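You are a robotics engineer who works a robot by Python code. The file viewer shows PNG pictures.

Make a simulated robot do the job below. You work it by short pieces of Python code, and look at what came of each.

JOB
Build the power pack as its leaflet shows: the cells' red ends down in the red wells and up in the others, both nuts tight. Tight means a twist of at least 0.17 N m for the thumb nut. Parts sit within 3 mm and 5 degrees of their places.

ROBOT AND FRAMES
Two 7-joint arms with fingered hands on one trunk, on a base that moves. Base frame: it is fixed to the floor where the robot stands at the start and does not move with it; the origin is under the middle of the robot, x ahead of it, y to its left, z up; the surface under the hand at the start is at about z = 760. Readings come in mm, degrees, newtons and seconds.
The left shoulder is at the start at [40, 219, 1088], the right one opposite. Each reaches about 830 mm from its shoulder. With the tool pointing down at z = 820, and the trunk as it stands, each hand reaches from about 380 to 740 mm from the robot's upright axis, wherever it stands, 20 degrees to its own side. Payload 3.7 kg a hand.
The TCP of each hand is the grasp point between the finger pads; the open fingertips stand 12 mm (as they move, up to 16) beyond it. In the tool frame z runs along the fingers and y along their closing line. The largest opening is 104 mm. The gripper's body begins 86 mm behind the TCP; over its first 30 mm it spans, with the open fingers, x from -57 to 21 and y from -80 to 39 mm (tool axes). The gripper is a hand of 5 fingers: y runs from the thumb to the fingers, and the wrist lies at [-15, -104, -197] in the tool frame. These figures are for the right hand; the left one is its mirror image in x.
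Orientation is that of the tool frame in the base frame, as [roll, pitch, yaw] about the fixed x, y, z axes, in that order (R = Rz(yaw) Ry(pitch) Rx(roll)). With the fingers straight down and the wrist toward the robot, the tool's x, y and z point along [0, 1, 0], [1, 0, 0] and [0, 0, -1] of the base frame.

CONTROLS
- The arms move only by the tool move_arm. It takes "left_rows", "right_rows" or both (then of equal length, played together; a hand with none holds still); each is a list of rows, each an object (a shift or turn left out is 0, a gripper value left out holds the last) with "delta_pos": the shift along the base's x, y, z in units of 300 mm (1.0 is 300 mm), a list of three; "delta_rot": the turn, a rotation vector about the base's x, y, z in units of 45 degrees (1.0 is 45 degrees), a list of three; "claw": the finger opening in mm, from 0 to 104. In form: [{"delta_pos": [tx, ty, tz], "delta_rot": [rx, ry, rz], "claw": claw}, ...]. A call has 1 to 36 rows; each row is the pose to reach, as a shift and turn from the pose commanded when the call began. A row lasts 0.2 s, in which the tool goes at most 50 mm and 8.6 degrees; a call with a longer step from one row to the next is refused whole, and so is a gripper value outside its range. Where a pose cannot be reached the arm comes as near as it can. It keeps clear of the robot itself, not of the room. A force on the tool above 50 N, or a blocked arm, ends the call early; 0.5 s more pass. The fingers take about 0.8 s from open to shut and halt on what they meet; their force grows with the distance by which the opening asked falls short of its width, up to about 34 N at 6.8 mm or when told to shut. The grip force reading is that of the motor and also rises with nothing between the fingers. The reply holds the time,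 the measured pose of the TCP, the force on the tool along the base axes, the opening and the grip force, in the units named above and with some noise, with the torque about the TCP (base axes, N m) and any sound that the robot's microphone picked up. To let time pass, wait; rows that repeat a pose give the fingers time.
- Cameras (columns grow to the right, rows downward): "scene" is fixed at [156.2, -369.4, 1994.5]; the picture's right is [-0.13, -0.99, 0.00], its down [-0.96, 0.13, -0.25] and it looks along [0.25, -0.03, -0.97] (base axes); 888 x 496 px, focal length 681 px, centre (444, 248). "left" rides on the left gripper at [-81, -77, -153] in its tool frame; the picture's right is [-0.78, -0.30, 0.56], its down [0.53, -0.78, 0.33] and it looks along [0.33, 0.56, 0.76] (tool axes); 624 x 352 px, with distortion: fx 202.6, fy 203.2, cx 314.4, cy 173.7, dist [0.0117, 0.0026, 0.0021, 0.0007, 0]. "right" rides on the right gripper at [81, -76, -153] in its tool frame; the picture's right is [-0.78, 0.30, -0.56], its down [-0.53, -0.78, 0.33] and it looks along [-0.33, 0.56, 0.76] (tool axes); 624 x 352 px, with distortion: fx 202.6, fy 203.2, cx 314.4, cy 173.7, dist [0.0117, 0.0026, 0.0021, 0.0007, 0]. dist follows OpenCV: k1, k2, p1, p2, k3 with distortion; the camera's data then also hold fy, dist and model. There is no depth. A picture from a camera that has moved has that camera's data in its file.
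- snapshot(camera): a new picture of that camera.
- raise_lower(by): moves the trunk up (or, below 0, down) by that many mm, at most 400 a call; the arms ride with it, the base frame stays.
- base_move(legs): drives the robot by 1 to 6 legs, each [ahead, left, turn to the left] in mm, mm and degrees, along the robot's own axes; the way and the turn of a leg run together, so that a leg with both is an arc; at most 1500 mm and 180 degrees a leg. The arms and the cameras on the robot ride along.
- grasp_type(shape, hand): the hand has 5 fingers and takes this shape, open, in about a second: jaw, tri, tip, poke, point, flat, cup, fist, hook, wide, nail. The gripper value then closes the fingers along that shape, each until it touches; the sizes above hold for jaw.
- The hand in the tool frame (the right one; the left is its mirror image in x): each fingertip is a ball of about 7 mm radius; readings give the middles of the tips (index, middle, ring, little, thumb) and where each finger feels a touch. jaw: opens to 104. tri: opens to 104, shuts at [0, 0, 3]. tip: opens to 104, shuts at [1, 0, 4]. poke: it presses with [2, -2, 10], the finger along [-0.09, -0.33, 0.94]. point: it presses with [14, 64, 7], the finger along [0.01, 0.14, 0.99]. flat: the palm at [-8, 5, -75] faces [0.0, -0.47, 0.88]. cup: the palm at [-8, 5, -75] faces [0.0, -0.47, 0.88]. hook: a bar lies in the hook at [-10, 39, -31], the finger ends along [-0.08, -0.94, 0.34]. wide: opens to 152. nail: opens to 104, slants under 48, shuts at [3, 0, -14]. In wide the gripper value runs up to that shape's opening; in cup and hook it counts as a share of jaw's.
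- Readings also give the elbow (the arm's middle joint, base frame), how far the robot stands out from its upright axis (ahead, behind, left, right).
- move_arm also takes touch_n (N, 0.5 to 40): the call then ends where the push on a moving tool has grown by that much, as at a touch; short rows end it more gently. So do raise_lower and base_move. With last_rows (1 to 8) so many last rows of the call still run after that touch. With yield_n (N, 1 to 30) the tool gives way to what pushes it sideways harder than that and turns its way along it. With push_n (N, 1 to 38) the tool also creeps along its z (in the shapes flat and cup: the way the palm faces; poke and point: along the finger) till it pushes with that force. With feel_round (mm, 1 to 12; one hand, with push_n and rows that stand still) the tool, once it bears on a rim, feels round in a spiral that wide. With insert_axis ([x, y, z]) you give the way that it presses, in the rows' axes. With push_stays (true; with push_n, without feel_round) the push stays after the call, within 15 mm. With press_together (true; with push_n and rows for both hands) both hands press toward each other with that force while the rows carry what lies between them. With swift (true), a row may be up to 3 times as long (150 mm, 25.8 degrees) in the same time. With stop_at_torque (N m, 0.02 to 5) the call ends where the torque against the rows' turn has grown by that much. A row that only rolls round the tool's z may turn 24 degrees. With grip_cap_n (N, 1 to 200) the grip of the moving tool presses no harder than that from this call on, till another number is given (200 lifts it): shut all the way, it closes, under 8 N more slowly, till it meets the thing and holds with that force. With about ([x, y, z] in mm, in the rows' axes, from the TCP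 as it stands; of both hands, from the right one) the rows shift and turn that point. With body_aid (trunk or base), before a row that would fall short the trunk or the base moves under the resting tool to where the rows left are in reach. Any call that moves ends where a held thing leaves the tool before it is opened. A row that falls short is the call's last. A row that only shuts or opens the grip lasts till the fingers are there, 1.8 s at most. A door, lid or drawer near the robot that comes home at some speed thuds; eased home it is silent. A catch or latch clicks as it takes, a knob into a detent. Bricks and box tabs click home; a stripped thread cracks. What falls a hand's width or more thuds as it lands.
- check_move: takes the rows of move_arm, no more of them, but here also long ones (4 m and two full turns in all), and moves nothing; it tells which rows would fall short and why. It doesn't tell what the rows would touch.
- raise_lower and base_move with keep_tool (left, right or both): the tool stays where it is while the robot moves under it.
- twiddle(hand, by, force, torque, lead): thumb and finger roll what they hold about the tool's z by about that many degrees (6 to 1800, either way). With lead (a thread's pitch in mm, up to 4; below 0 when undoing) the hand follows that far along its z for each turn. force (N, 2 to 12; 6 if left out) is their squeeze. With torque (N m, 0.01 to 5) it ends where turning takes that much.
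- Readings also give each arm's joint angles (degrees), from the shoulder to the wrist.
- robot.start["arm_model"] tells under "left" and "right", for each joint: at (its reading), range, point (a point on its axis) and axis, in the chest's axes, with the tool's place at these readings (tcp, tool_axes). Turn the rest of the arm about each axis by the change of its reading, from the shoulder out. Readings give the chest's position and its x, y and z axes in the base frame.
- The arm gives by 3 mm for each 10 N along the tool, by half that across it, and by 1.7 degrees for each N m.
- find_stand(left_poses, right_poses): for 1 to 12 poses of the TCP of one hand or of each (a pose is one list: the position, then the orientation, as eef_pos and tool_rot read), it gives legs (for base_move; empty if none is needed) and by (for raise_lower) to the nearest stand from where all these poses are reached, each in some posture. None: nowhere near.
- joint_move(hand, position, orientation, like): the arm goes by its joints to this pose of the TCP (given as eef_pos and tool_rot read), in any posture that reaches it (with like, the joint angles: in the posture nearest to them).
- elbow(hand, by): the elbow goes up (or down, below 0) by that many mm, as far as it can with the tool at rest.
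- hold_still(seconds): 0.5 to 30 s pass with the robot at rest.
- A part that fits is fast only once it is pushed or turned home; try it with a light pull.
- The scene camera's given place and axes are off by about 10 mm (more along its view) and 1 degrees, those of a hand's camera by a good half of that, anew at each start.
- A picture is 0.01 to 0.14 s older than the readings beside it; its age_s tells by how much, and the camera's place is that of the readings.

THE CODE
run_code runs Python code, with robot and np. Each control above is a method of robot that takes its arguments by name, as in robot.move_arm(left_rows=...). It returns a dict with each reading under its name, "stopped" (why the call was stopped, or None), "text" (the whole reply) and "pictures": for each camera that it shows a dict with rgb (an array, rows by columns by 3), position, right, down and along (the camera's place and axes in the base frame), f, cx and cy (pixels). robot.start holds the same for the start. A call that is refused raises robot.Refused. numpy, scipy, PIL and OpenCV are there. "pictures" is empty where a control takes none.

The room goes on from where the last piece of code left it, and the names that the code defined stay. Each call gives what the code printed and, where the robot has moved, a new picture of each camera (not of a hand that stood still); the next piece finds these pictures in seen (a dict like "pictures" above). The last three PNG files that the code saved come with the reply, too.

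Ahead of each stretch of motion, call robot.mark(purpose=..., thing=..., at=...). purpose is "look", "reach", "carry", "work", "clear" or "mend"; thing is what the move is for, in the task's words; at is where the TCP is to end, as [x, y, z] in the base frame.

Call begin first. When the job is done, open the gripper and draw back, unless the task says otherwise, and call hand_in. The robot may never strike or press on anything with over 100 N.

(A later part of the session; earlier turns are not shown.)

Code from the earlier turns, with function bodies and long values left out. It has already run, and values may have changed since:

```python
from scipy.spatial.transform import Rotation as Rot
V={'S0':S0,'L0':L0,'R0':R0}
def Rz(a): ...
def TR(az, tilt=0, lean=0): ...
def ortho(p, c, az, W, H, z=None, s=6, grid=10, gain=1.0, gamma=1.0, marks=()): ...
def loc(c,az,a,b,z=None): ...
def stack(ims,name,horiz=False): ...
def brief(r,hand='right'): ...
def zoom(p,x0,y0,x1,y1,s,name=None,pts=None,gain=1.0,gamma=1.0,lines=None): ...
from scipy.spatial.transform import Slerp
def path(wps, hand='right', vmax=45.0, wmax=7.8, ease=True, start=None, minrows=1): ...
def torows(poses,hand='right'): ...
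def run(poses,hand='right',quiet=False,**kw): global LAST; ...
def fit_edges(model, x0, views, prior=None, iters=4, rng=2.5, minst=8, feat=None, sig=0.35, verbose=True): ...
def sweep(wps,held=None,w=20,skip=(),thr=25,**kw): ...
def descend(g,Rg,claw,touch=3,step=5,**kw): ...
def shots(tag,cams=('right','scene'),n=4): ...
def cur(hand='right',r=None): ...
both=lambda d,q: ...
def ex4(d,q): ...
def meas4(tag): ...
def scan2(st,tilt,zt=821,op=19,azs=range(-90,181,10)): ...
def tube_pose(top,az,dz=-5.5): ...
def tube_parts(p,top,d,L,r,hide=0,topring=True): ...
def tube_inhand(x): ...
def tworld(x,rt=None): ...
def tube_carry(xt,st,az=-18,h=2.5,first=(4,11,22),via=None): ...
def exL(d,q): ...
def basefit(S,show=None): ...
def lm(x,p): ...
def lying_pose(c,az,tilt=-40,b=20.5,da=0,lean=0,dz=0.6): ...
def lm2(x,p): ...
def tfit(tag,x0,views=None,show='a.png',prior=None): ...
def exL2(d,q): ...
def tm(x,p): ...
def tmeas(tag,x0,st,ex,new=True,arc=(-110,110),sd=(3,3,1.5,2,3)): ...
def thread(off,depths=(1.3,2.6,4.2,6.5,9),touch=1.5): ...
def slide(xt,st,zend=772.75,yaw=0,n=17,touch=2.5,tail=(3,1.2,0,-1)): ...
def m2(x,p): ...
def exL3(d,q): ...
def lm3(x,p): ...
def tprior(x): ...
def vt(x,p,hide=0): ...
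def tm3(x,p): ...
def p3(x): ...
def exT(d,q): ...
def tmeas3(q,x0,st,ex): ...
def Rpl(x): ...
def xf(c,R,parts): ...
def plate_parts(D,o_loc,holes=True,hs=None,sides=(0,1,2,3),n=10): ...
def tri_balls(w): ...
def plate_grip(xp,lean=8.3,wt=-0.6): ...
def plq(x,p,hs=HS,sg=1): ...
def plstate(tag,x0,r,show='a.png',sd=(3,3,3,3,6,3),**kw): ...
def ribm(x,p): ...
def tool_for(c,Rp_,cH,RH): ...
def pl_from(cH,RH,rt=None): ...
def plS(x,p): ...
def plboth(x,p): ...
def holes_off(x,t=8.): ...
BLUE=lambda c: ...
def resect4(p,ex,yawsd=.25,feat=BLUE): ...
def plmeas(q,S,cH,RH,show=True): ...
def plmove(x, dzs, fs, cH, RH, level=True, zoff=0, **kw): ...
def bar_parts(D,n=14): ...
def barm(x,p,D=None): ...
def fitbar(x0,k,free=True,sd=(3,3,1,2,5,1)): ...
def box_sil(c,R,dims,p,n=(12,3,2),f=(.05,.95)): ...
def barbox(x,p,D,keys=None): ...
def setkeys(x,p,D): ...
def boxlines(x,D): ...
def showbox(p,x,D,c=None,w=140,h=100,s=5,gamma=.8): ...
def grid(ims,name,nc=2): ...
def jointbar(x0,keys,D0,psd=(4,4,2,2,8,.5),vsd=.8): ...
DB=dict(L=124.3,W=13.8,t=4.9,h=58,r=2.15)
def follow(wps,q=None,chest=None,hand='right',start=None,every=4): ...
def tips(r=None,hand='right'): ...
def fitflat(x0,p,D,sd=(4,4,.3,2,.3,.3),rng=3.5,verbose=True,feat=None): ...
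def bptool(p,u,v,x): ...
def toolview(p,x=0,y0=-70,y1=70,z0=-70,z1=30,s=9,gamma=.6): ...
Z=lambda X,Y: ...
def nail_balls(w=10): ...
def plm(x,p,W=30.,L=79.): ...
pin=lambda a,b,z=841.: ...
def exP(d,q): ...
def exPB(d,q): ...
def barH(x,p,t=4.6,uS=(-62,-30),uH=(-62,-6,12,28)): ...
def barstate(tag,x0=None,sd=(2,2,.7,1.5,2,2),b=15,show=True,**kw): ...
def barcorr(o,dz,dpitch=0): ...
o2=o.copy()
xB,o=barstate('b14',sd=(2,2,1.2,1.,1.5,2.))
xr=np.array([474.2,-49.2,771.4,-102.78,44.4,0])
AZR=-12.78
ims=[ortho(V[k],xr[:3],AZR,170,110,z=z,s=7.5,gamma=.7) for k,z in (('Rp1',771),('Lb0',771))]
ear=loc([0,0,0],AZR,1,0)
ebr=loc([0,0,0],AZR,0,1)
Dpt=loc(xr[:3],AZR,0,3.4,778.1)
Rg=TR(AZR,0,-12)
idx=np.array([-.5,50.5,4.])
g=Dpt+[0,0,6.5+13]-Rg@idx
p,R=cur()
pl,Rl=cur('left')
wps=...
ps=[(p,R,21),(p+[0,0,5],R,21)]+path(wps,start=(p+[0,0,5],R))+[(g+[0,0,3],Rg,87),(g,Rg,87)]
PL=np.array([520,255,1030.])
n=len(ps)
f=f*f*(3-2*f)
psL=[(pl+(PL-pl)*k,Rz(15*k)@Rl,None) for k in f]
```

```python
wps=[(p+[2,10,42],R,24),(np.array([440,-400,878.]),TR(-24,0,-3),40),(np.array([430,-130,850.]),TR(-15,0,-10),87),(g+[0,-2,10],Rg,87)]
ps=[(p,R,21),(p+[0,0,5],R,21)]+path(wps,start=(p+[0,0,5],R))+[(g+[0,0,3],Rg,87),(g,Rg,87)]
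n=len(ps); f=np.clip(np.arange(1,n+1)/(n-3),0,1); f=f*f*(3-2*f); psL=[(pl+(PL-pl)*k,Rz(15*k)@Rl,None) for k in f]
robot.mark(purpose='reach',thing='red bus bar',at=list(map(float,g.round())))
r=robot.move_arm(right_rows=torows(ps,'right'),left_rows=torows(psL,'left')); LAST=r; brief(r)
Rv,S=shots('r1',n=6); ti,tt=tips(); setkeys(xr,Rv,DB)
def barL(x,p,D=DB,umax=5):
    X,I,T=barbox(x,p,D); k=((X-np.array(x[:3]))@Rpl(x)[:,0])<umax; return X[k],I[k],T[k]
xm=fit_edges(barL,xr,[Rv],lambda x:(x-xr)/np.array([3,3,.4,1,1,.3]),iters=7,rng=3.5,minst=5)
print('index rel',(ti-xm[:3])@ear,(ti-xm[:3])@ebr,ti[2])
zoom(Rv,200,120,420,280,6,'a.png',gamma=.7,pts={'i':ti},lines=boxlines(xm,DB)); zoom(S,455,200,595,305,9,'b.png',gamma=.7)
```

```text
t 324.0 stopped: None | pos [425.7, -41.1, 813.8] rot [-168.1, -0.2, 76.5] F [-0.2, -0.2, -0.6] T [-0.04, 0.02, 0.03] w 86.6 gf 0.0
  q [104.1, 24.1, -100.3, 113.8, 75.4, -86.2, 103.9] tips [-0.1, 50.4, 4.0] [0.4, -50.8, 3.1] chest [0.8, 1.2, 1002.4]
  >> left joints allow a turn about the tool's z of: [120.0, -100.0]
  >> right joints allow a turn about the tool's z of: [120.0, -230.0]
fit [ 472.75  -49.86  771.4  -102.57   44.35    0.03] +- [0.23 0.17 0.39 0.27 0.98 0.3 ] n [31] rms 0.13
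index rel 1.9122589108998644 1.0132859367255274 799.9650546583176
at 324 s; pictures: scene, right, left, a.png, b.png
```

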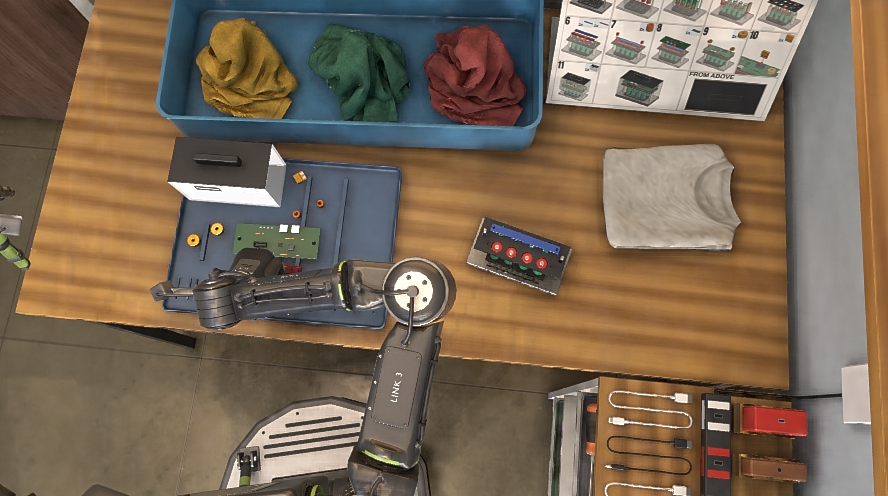

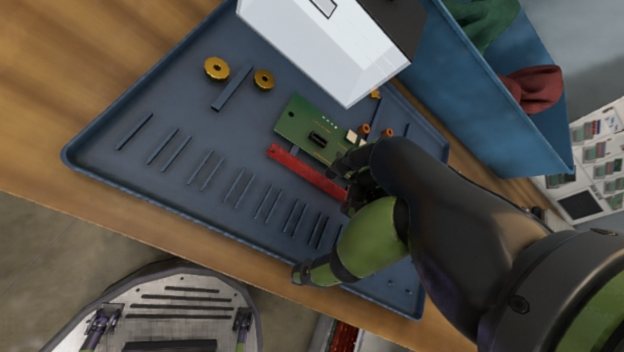

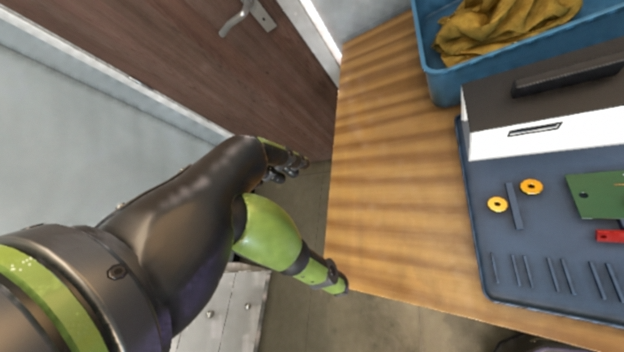

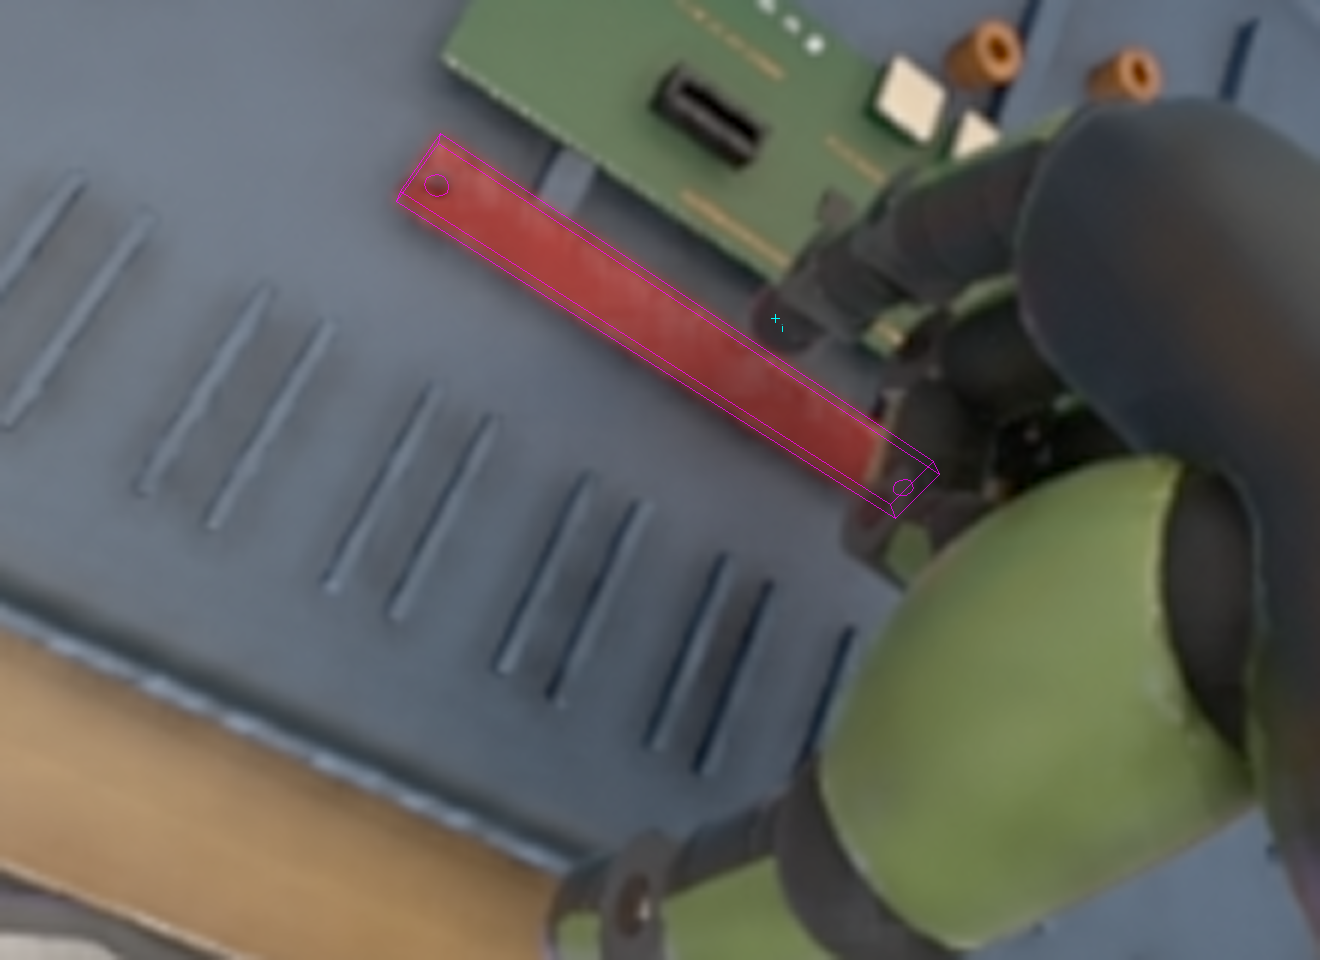

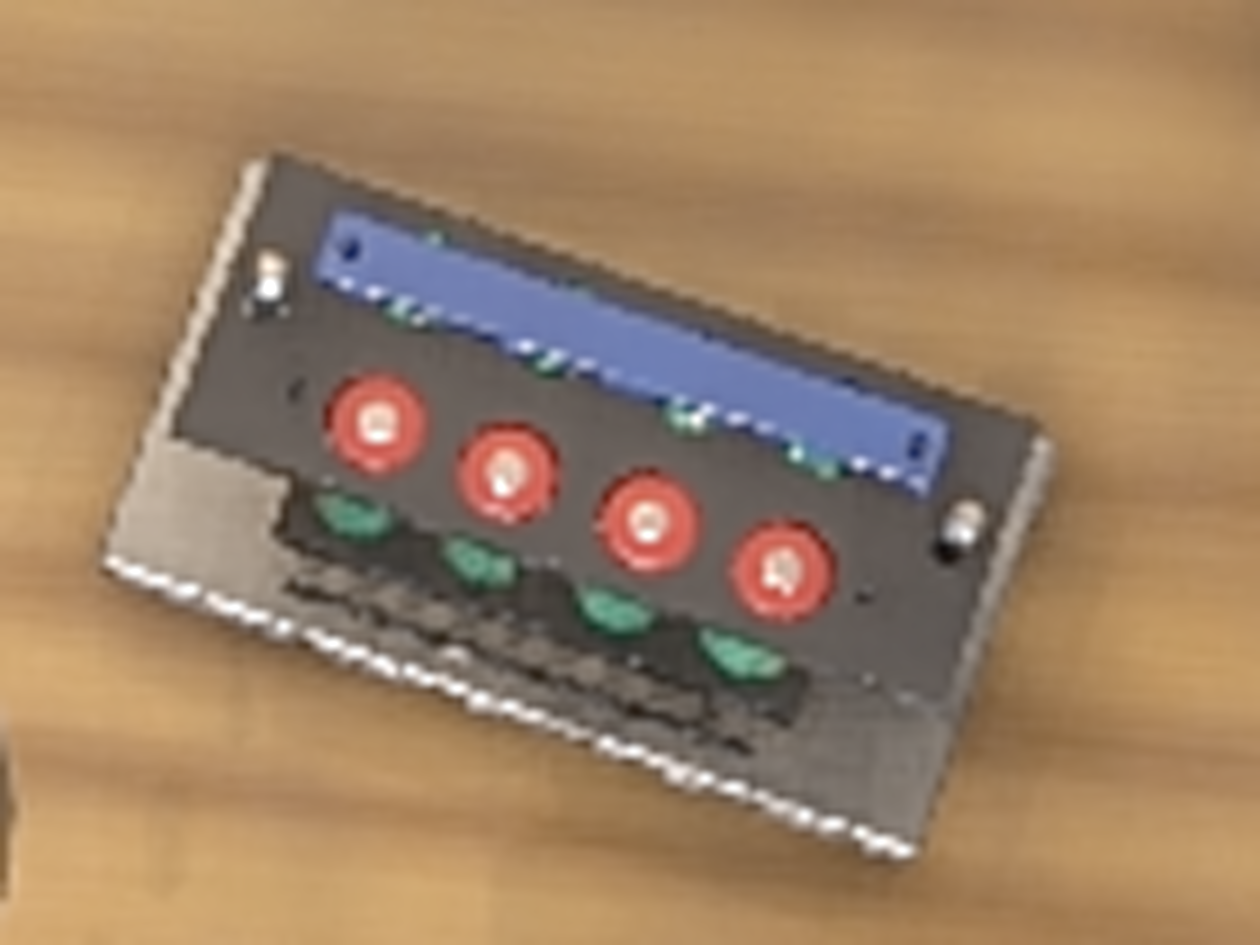

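```python
p,R=cur(); g=p+(3.4-1.0)*ebr-1.0*ear; g[2]=p[2]+(783.5-ti[2])
robot.mark(purpose='work',thing='red bus bar',at=list(map(float,(g-9.4*ear-8*ebr-[0,0,8]).round())))
r=descend(g,R,None,touch=1.2,step=4); ti,tt=tips(); print(ti)
Rv=shots('r2',('right',),4)[0]; xm2=fit_edges(barL,xm,[Rv],lambda x:(x-xm)/np.array([3,3,1,1,6,.3]),iters=7,rng=3.5,minst=5)
print('index rel',(ti-xm2[:3])@ear,(ti-xm2[:3])@ebr,ti[2])
zoom(Rv,200,120,420,280,6,'a.png',gamma=.7,pts={'i':ti},lines=boxlines(xm2,DB))
```

```text
t 325.5 stopped: None | pos [430.5, -40.3, 797.3] rot [-168.1, -0.1, 76.5] F [0.7, -0.3, 1.0] T [0.01, 0.03, 0.06] w 86.6 gf 0.0
  q [102.2, 23.8, -101.5, 113.1, 73.1, -85.1, 104.3] tips [-0.1, 50.4, 4.0] [0.4, -50.8, 3.1] chest [0.8, 1.2, 1002.4]
  >> right joints allow a turn about the tool's z of: [120.0, -230.0]
[477.28 -50.9  782.15]
Traceback (most recent call last):
  File "code211", line 4, in <module>
    Rv=shots('r2',('right',),4)[0]; xm2=fit_edges(barL,xm,[Rv],lambda x:(x-xm)/np.array([3,3,1,1,6,.3]),iters=7,rng=3.5,minst=5)
                                        ~~~~~~~~~^^^^^^^^^^^^^^^^^^^^^^^^^^^^^^^^^^^^^^^^^^^^^^^^^^^^^^^^^^^^^^^^^^^^^^^^^^^^^^^
  File "code19", line 41, in fit_edges
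    X,I,T=model(x,p)[:3]; uv=proj(p,X); tg=proj(p,X+.5*T)-uv; tg/=np.linalg.norm(tg,axis=1)[:,None]+1e-9; nr=np.c_[-tg[:,1],tg[:,0]]
          ~~~~~^^^^^
  File "code210", line 8, in barL
    X,I,T=barbox(x,p,D); k=((X-np.array(x[:3]))@Rpl(x)[:,0])<umax; return X[k],I[k],T[k]
          ~~~~~~^^^^^^^
  File "code184", line 16, in barbox
    for ax,s1,s2 in p['_keys']:
                    ~^^^^^^^^^
KeyError: '_keys'
at 326 s; pictures: scene, right
```

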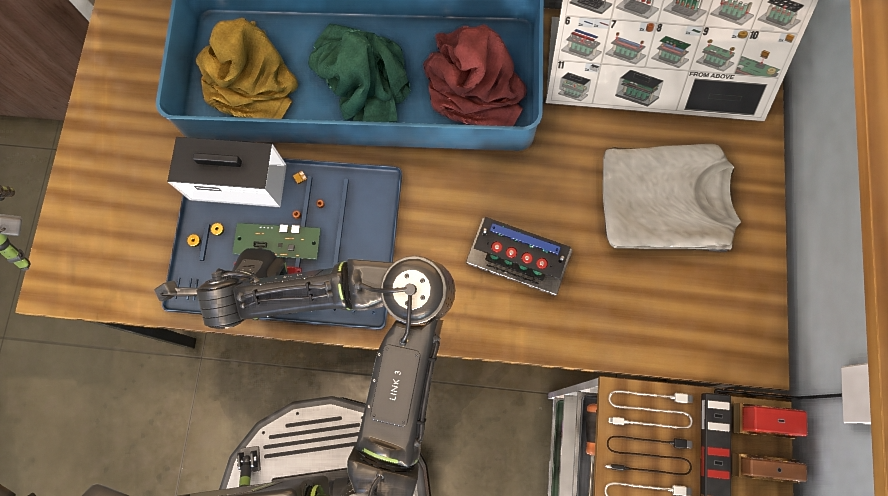

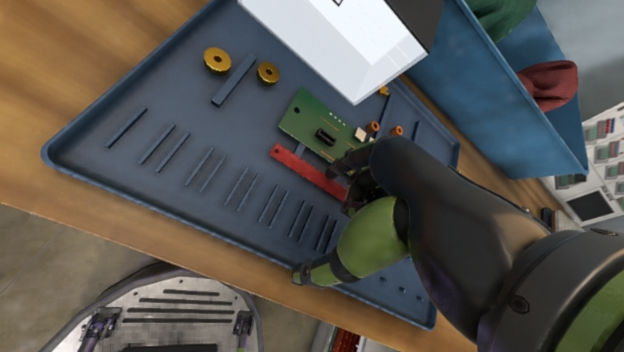

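```python
setkeys(xm,Rv,DB); xm2=fit_edges(barL,xm,[Rv],lambda x:(x-xm)/np.array([3,3,1,1,6,.3]),iters=7,rng=3.5,minst=5)
print('index rel',(ti-xm2[:3])@ear,(ti-xm2[:3])@ebr,ti[2])
zoom(Rv,230,120,390,230,8,'a.png',gamma=.7,pts={'i':ti},lines=boxlines(xm2,DB))
```

```text
fit [ 469.77  -48.37  770.6  -103.03   35.39    0.  ] +- [0.4  0.25 0.93 0.29 3.3  0.3 ] n [31] rms 0.24
index rel 0.8052868949327963 7.88243481552032 782.1489502357132
at 326 s; pictures: a.png
```

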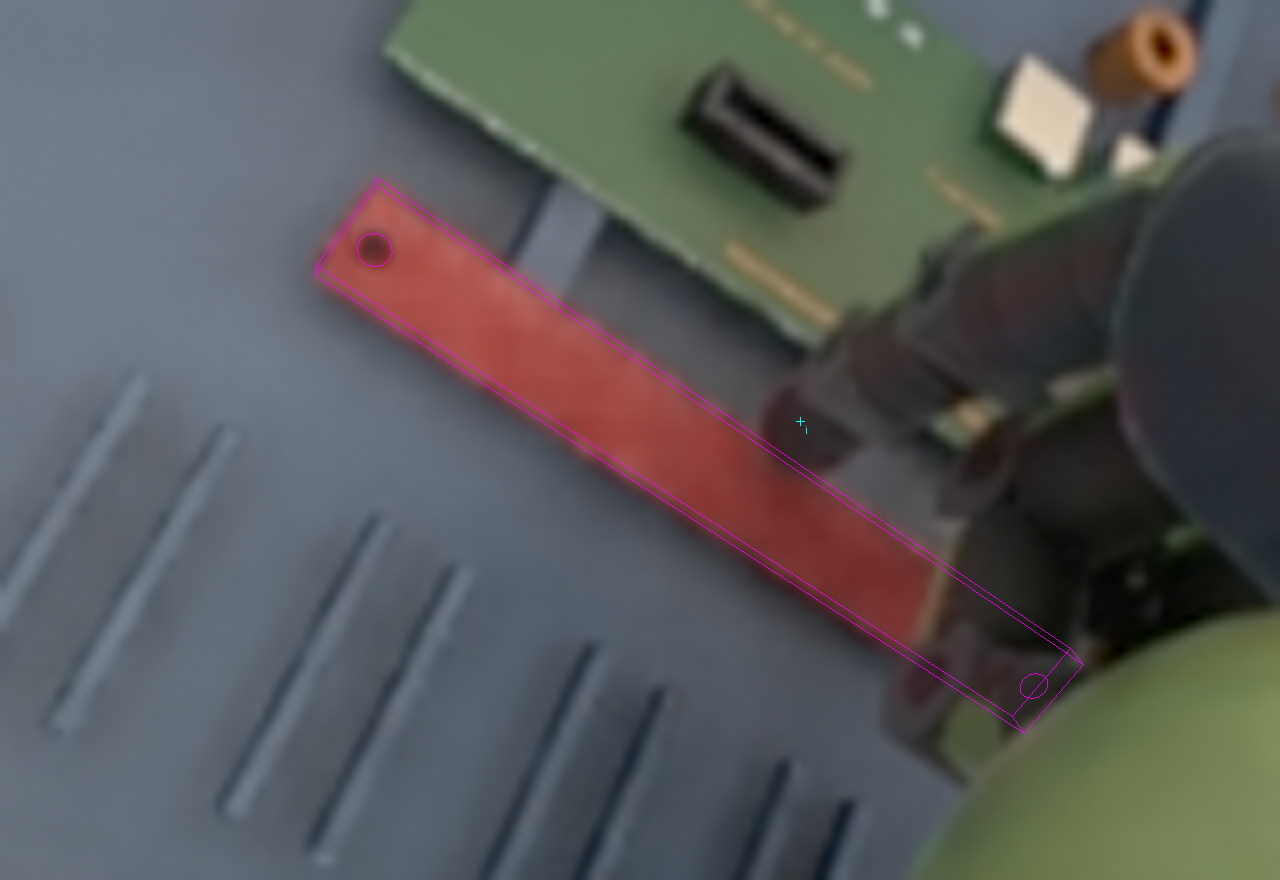

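```python
p,R=cur(); ps=[(p-a*ear-b*ebr-[0,0,h],R,None) for a,b,h in ((1,.3,1.5),(2,.7,3),(3,1.2,4.5),(4,1.7,6),(4.5,2,7.2))]
r=run(ps,touch_n=3); ti,tt=tips(); print(ti)
Rv=shots('r3',('right',),5)[0]
x0=np.r_[loc(xr[:3],AZR,-4,-5,769.4),-102.8,0,0]
DF=dict(DB)
def flatL(x,p,umax=25):
    X,I,T=barH(x,p,uH=(-62,-10,-5,umax)); return X,I,T
xf_=fit_edges(flatL,x0,[Rv],lambda x:(x-x0)/np.array([4,4,.4,2,3,.3]),iters=8,rng=5,minst=5)
print('bar a,b',(xf_[:3]-xr[:3])@ear,(xf_[:3]-xr[:3])@ebr,'index rel',(ti-xf_[:3])@ear,(ti-xf_[:3])@ebr,ti[2])
zoom(Rv,230,120,390,230,8,'a.png',gamma=.7,pts={'i':ti},lines=boxlines(np.r_[xf_[:2],xf_[2]-2.3,xf_[3:]],dict(DB,t=4.6)))
```

```text
t 326.8 stopped: None | pos [428.2, -34.9, 789.7] rot [-168.2, -0.1, 76.6] F [0.4, 0.4, 0.4] T [-0.01, 0.02, 0.0] w 86.6 gf 0.0
  q [101.3, 22.7, -101.9, 112.8, 72.1, -84.9, 105.2] tips [-0.1, 50.4, 4.0] [0.4, -50.8, 3.1] chest [0.8, 1.3, 1002.4]
  >> right joints allow a turn about the tool's z of: [120.0, -240.0]
[476.68 -46.28 775.06]
fit [ 469.09  -48.96  769.17 -102.15   -5.22   -0.06] +- [0.27 0.17 0.4  0.27 2.07 0.3 ] n [47] rms 0.39
bar a,b 0.8950221610743383 -5.041230465826123 index rel -4.294513536368759 6.809825547750236 775.0624369219879
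at 327 s; pictures: scene, right, a.png
```

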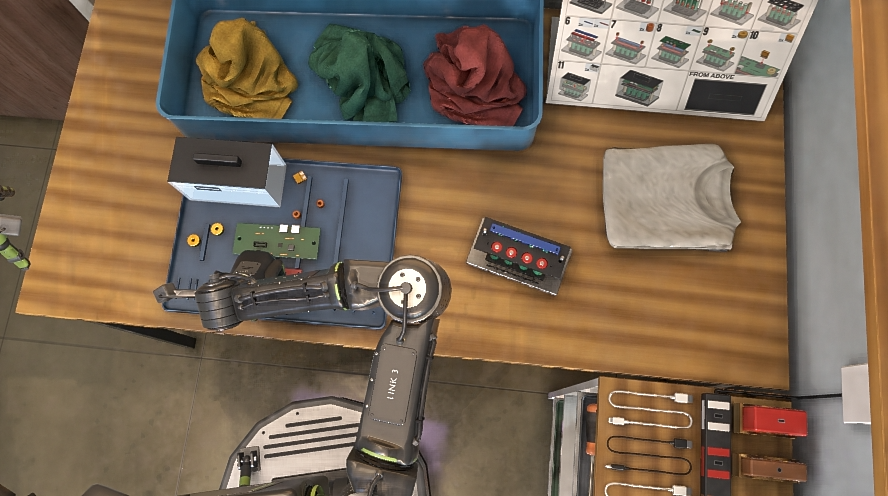

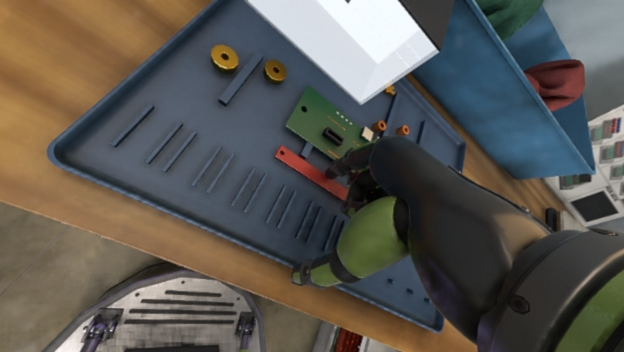

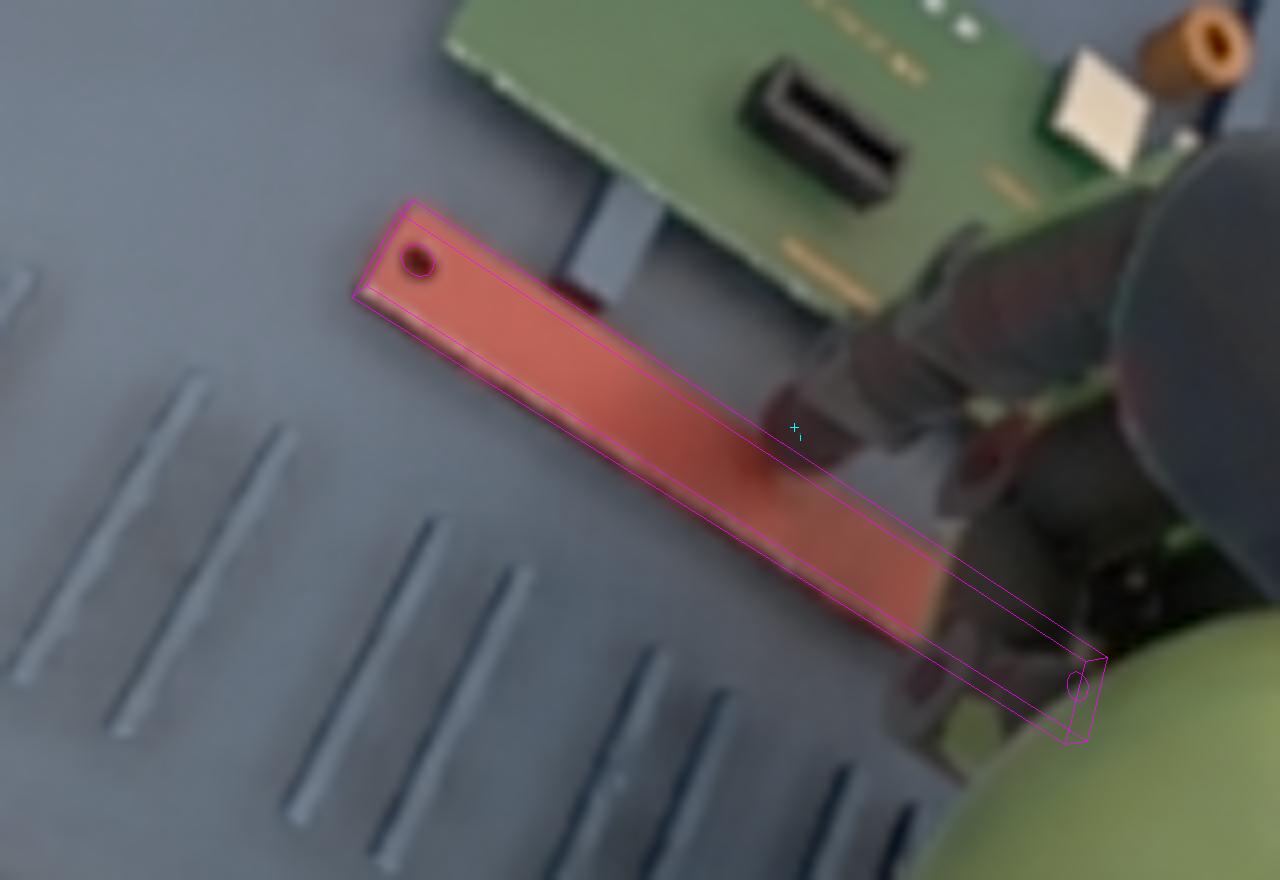

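```python
p,R=cur(); r=run([(p-b*ebr+a*ear-[0,0,h],R,None) for a,b,h in ((1,1.5,.3),(1.5,2.5,1.3),(1.5,2.5,2.5),(1.5,2.5,3.7))],touch_n=1.5); ti,tt=tips(); print(ti)
p,R=cur(); d=-10.3*ear-7*ebr
r=run([(p+d*k,R,None) for k in (0,.2,.45,.7,.9,1)],push_n=2.5); ti,tt=tips(); print(ti)
Rv=shots('r4',('right',),5)[0]
x0=np.r_[xf_[:3]+d,-102.8,0,0]
xf2=fit_edges(flatL,x0,[Rv],lambda x:(x-x0)/np.array([4,4,.4,2,1,.3]),iters=8,rng=5,minst=5)
print('bar a,b',(xf2[:3]-xr[:3])@ear,(xf2[:3]-xr[:3])@ebr,'index rel',(ti-xf2[:3])@ear,(ti-xf2[:3])@ebr,ti[2])
zoom(Rv,230,120,390,230,8,'a.png',gamma=.7,pts={'i':ti},lines=boxlines(np.r_[xf2[:2],xf2[2]-2.3,xf2[3:]],dict(DB,t=4.6)))
ortho(Rv,xr[:3],AZR,170,110,z=769,s=7.5,gamma=.7).save('b.png')
```

```text
t 328.3 stopped: stopped in row 4 (right hand): the force on the tool changed by as much as was asked; the commanded pose now lies on the row's line, as far along as the tool got | pos [426.8, -34.6, 789.1] rot [-168.2, -0.3, 76.6] F [-0.9, -0.3, 0.2] T [0.0, -0.05, -0.02] w 86.0 gf 0.1
  q [101.2, 23.0, -101.9, 113.5, 71.8, -85.1, 105.7] tips [0.0, 51.4, 3.9] [0.4, -50.8, 3.1] chest [0.8, 1.3, 1002.4]
  >> right_touch: [[0.4, 51.3, 9.6], -, -, -, -]
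  >> right joints allow a turn about the tool's z of: [120.0, -240.0]
  >> stopped in row 4 (right hand): the force on the tool changed by as much as was asked; the commanded pose now lies on the row's line, as far along as the tool got
[474.85 -46.66 773.8 ]
t 329.9 stopped: None | pos [423.1, -24.4, 788.7] rot [-168.3, -0.1, 76.5] F [-0.1, -0.4, 2.5] T [-0.03, -0.12, -0.01] w 87.9 gf 0.0
  q [100.9, 20.8, -101.5, 113.0, 71.9, -85.8, 107.2] tips [0.4, 49.9, 3.8] [0.4, -50.8, 3.1] chest [0.7, 1.4, 1002.4]
  >> right_touch: [[0.1, 51.7, 10.0], -, -, -, -]
  >> right joints allow a turn about the tool's z of: [120.0, -240.0]
[469.32 -35.13 775.07]
fit [ 463.25  -39.06  768.95 -101.5    -0.31   -0.09] +- [0.23 0.17 0.4  0.25 0.96 0.3 ] n [47] rms 0.38
bar a,b -7.470408616744761 -12.921607375427241 index rel -5.1671507074765115 5.049022276400262 775.0663156101614
at 330 s; pictures: scene, right, a.png, b.png
```

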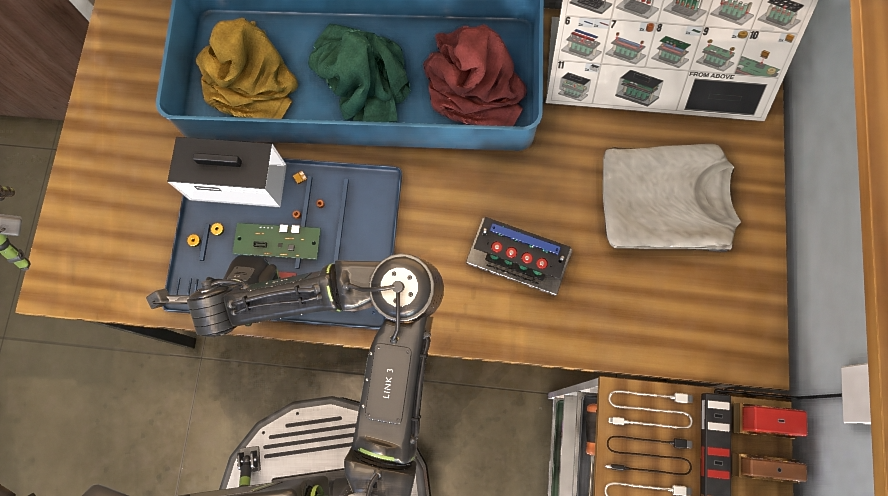

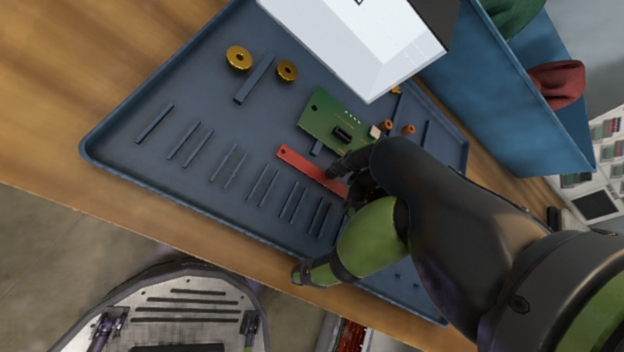

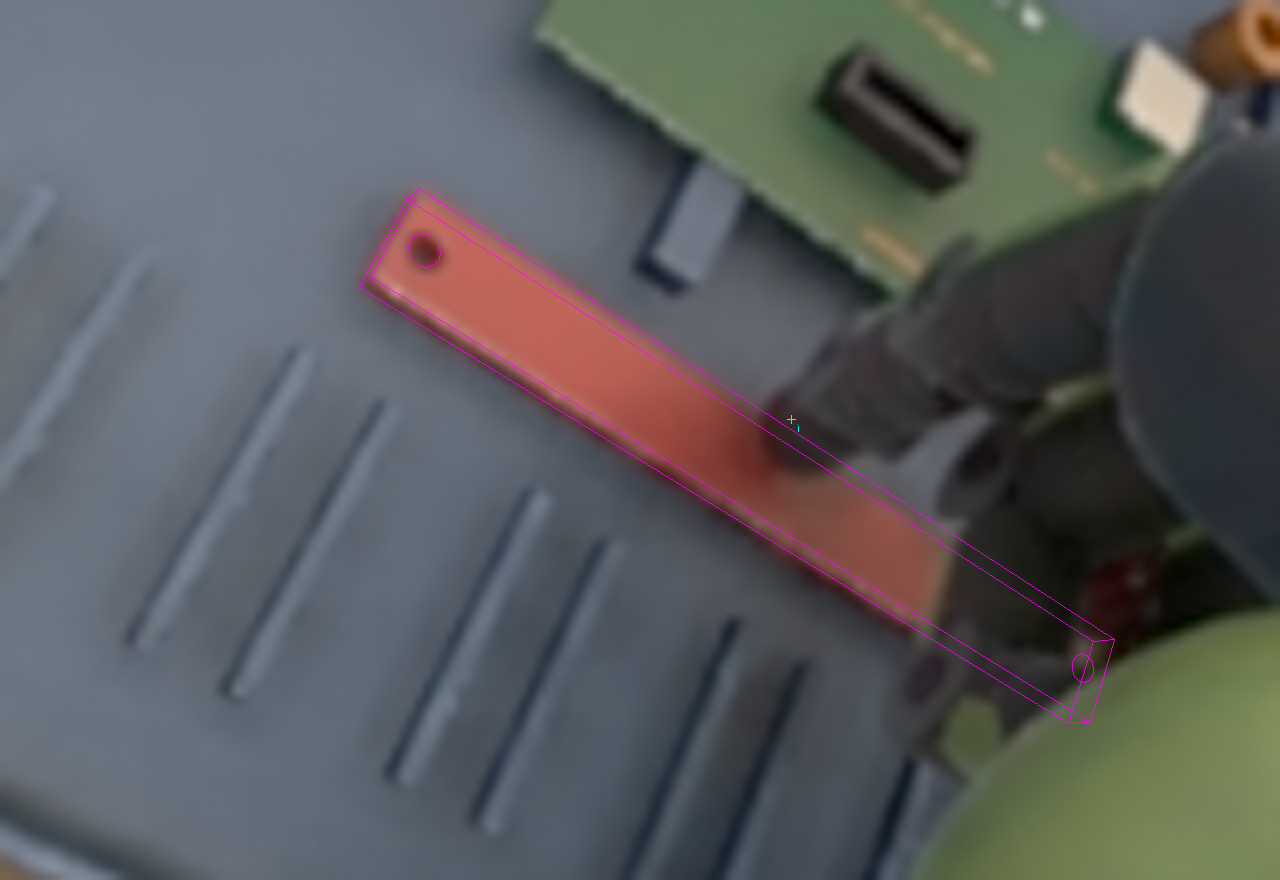

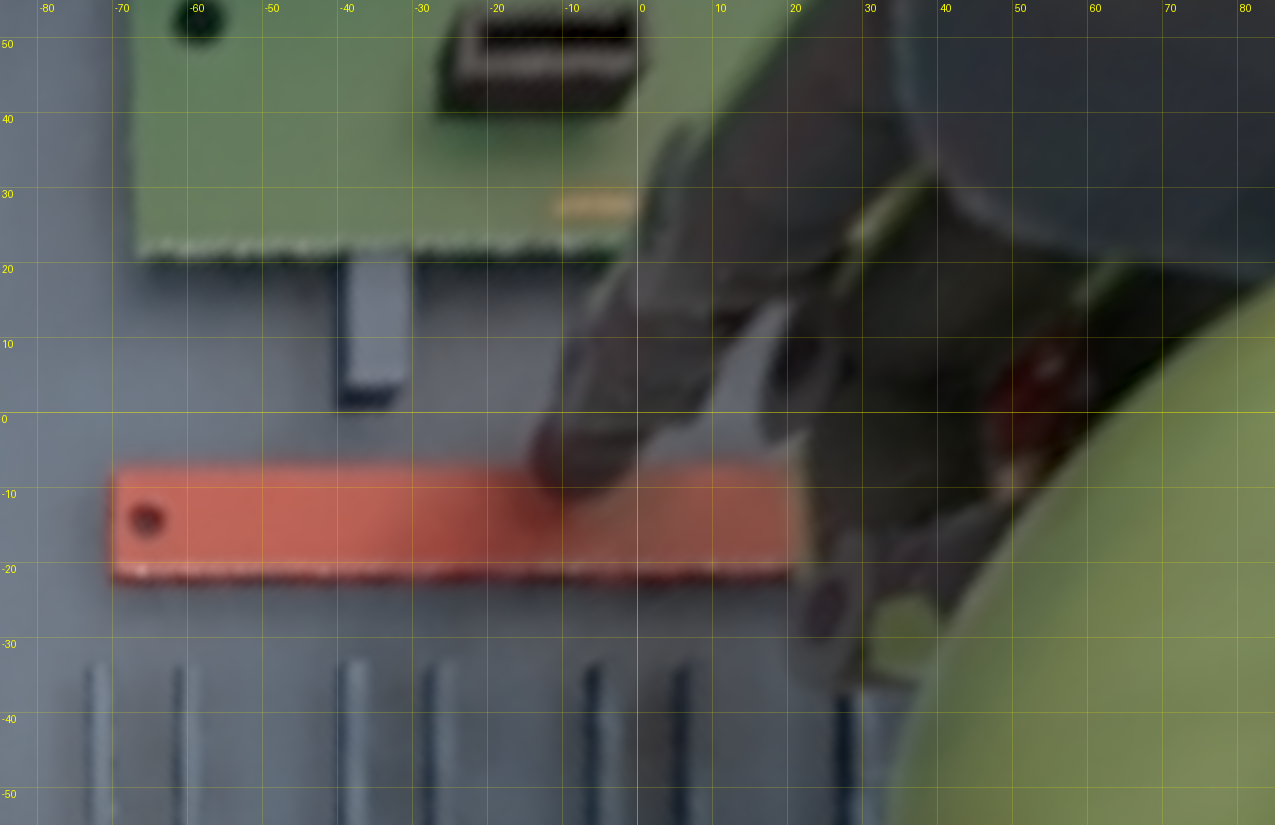

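```python
p,R=cur(); Rg=TR(-12.6-1); g=np.r_[xf2[:2]-.8*ebr[:2],770]-Rg@np.array([-2.8,-.3,0]); sl=Slerp([0,1],Rot.from_matrix([R,Rg]))
robot.mark(purpose='reach',thing='red bus bar',at=list(map(float,np.r_[g[:2],757].round())))
ps=[(p+[0,0,4],R,60)]+[(np.r_[p[:2]+(g-p)[:2]*f,z],sl(k).as_matrix(),c) for f,z,k,c in ((.35,793,.35,32),(.75,788,.7,20),(.96,779,1,20),(1,773,1,20),(1,770,1,20))]
r=run(ps); ti,tt=tips(); Rv,S=shots('r5',n=6)
RED=lambda c:c[...,0]-.5*(c[...,1]+c[...,2])
x0=np.r_[xf2[:2],769.2,-102.6,0,0]
xf3=fit_edges(lambda x,p:barH(x,p),x0,[Rv],lambda x:(x-x0)/np.array([4,4,.4,2,.3,.3]),iters=8,rng=4,minst=5)
t,R=Rv['rt']; print((xf3[:3]-t)@R,r['right_fingertips'])
zoom(Rv,230,120,390,270,7,'a.png',gamma=.7,pts={'i':ti,'t':tt},lines=boxlines(np.r_[xf3[:2],xf3[2]-2.3,xf3[3:]],dict(DB,t=4.6)))
ortho(Rv,xf3[:3],xf3[3]+90,150,100,z=769,s=8,gamma=.7,marks=[(ti,6.5),(tt,7.5)]).save('b.png')
```

```text
t 331.5 stopped: None | pos [462.8, -34.1, 768.9] rot [-179.9, 0.2, 76.6] F [0.0, -0.2, -0.5] T [0.02, -0.04, 0.01] w 25.6 gf 0.4
  q [99.4, 19.7, -107.0, 112.5, 57.4, -85.7, 111.0] tips [3.0, 17.6, -14.1] [1.8, -21.7, -15.5] chest [0.9, 1.4, 1002.4]
  >> right joints allow a turn about the tool's z of: [90.0, -240.0]
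fit [ 458.17  -36.33  768.88 -101.26   -0.01   -0.08] +- [0.21 0.16 0.39 0.21 0.3  0.3 ] n [46] rms 0.38
[-2.69 -4.55  0.26] [[3.0, 17.6, -14.1], [-8.8, -3.8, -47.7], [-25.2, -6.4, -56.3], [-36.2, -8.7, -62.0], [1.8, -21.7, -15.5]]
at 331 s; pictures: scene, right, a.png, b.png
```

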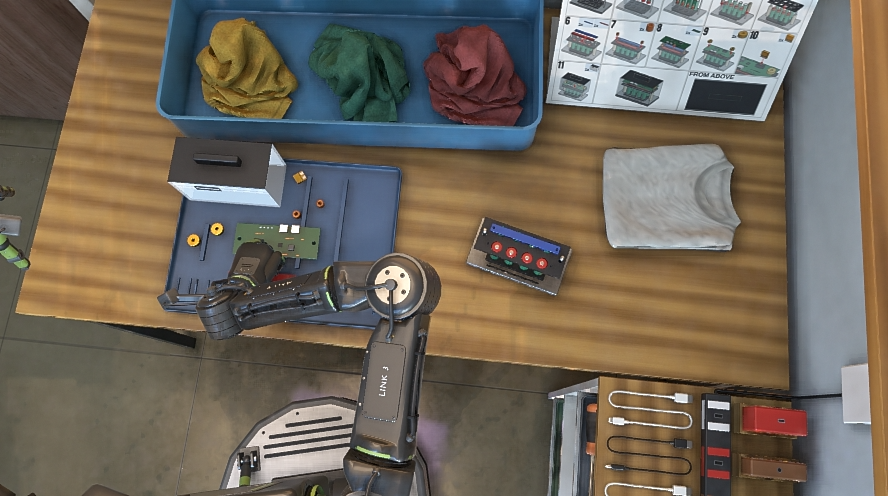

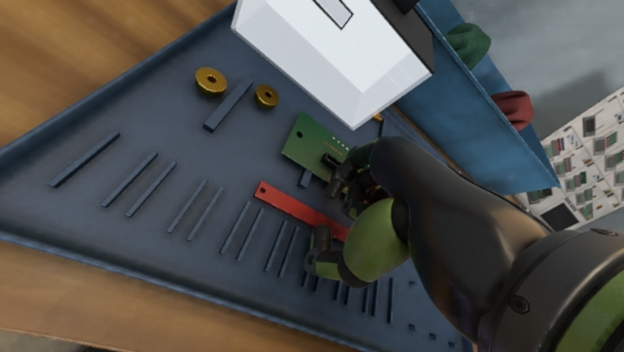

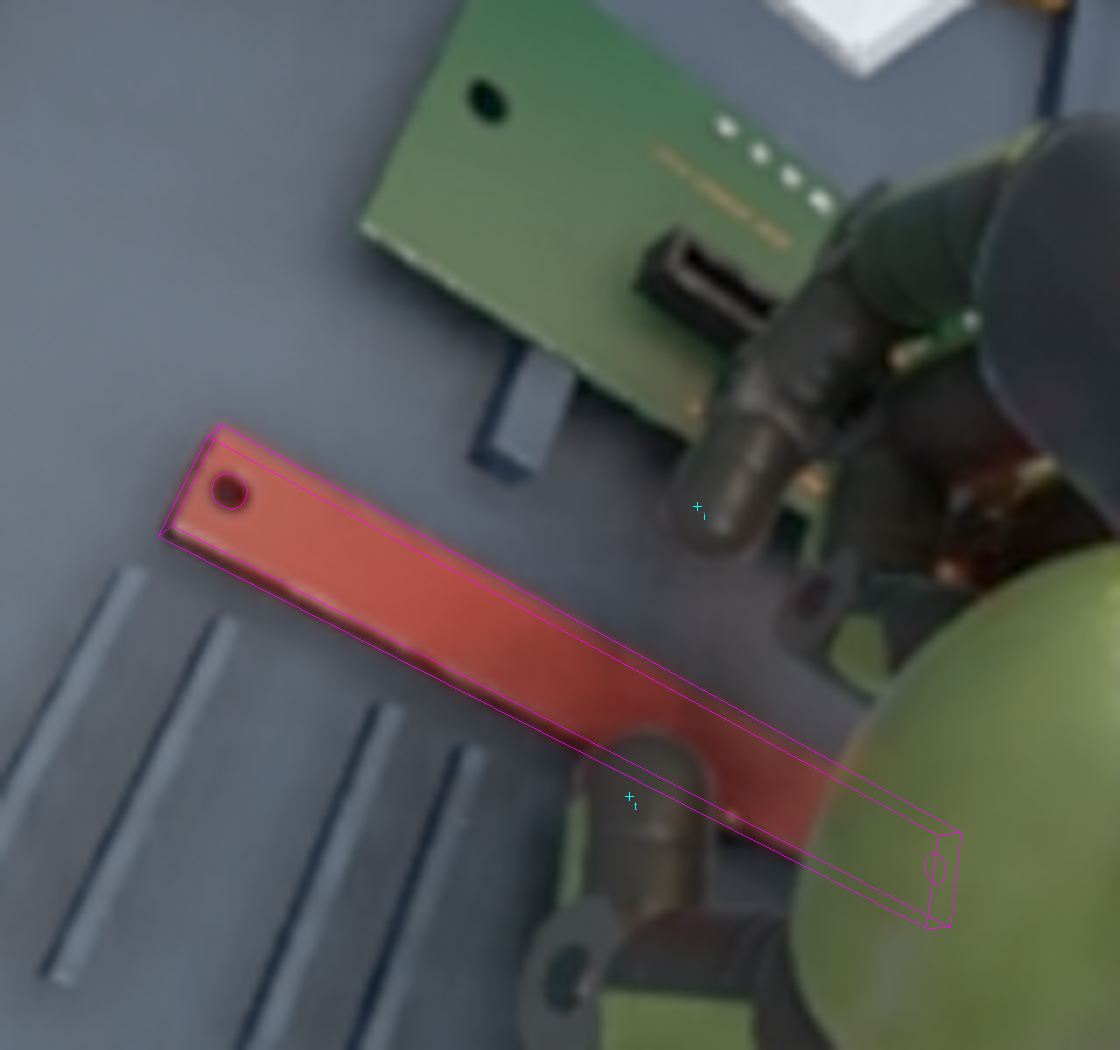

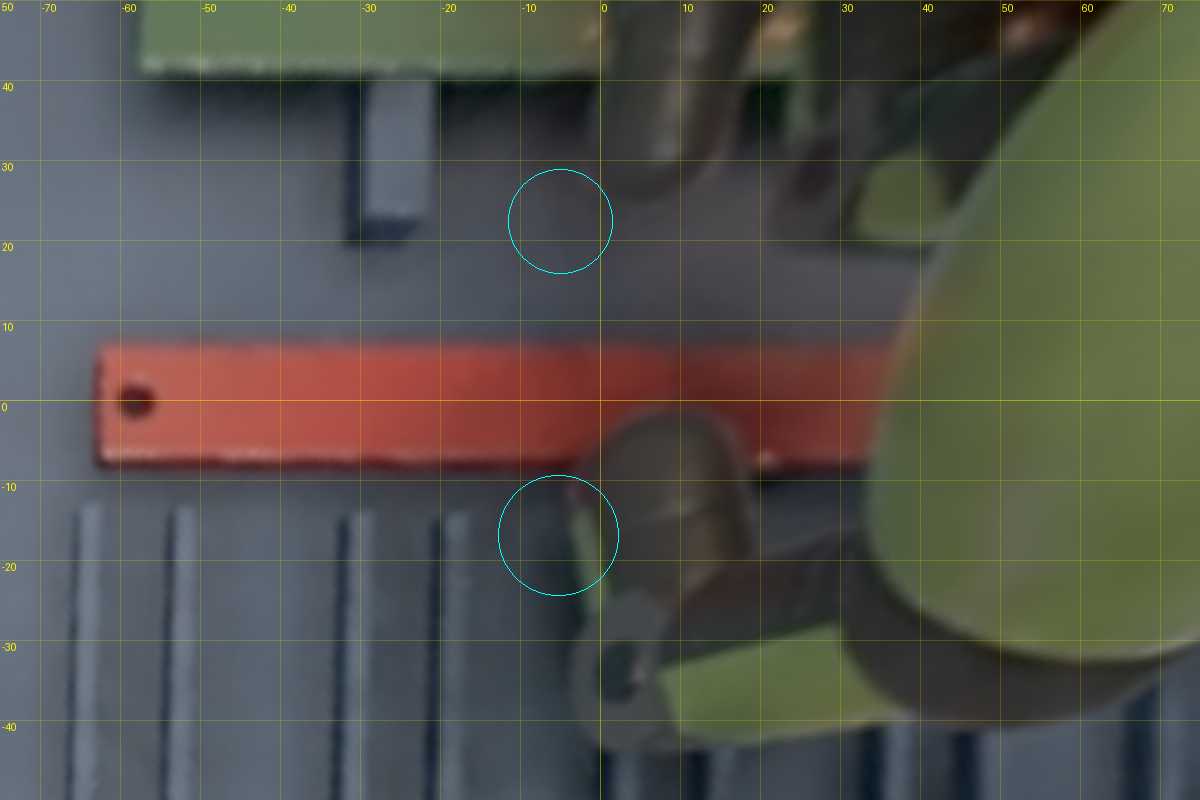

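```python
p,R=cur(); Rg=TR(xf3[3]+89); g=np.r_[xf3[:2],759.5]-Rg@np.array([-3.9,-1.6,0])
r=descend(g,Rg,None,touch=1.5,step=3)
p,R=cur(); r=run([(p,R,None)]*3,push_n=3); print(r['right_fingertips'])
Rv=shots('r6',('right',),4)[0]; t,R=Rv['rt']
x0=xf3.copy(); xf4=fit_edges(lambda x,p:barH(x,p),x0,[Rv],lambda x:(x-x0)/np.array([4,4,.4,2,.3,.3]),iters=8,rng=3,minst=5); print((xf4[:3]-t)@R)
```

```text
t 332.9 stopped: stopped in row 4 (right hand): the force on the tool changed by as much as was asked; the commanded pose now lies on the row's line, as far along as the tool got | pos [460.0, -33.0, 762.5] rot [179.6, -0.3, 77.4] F [-0.7, -0.2, 1.9] T [0.0, -0.06, -0.04] w 20.5 gf 0.1
  q [98.5, 19.7, -107.5, 113.4, 55.5, -85.4, 111.9] tips [2.5, 16.9, -12.6] [2.4, -18.1, -14.4] chest [0.7, 1.4, 1002.4]
  >> right_touch: [[0.4, 36.4, -14.8], -, -, -, -]
  >> right joints allow a turn about the tool's z of: [110.0, -70.0]
  >> stopped in row 4 (right hand): the force on the tool changed by as much as was asked; the commanded pose now lies on the row's line, as far along as the tool got
t 333.8 stopped: None | pos [460.1, -33.0, 762.2] rot [179.6, -0.3, 77.4] F [-0.2, 1.8, 1.0] T [-0.04, -0.03, 0.0] w 20.6 gf 0.0
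  q [98.4, 19.7, -107.5, 113.4, 55.4, -85.3, 111.9] tips [2.5, 16.9, -12.6] [2.4, -18.1, -14.4] chest [0.6, 1.4, 1002.4]
  >> left_mean force: [0.1, -0.05, -0.05]
  >> right_mean force: [-0.55, -0.01, 1.61]
  >> right_touch: [[-1.0, 36.8, -16.2], -, -, -, -]
  >> right joints allow a turn about the tool's z of: [110.0, -70.0]
[[2.5, 16.9, -12.6], [-8.4, -4.4, -47.4], [-25.2, -6.4, -56.3], [-36.2, -8.7, -62.0], [2.4, -18.1, -14.4]]
fit [ 458.69  -36.15  768.65 -101.34   -0.03   -0.13] +- [0.21 0.16 0.39 0.2  0.3  0.3 ] n [47] rms 0.34
[-3.36 -1.16 -6.69]
at 334 s; pictures: scene, right
```

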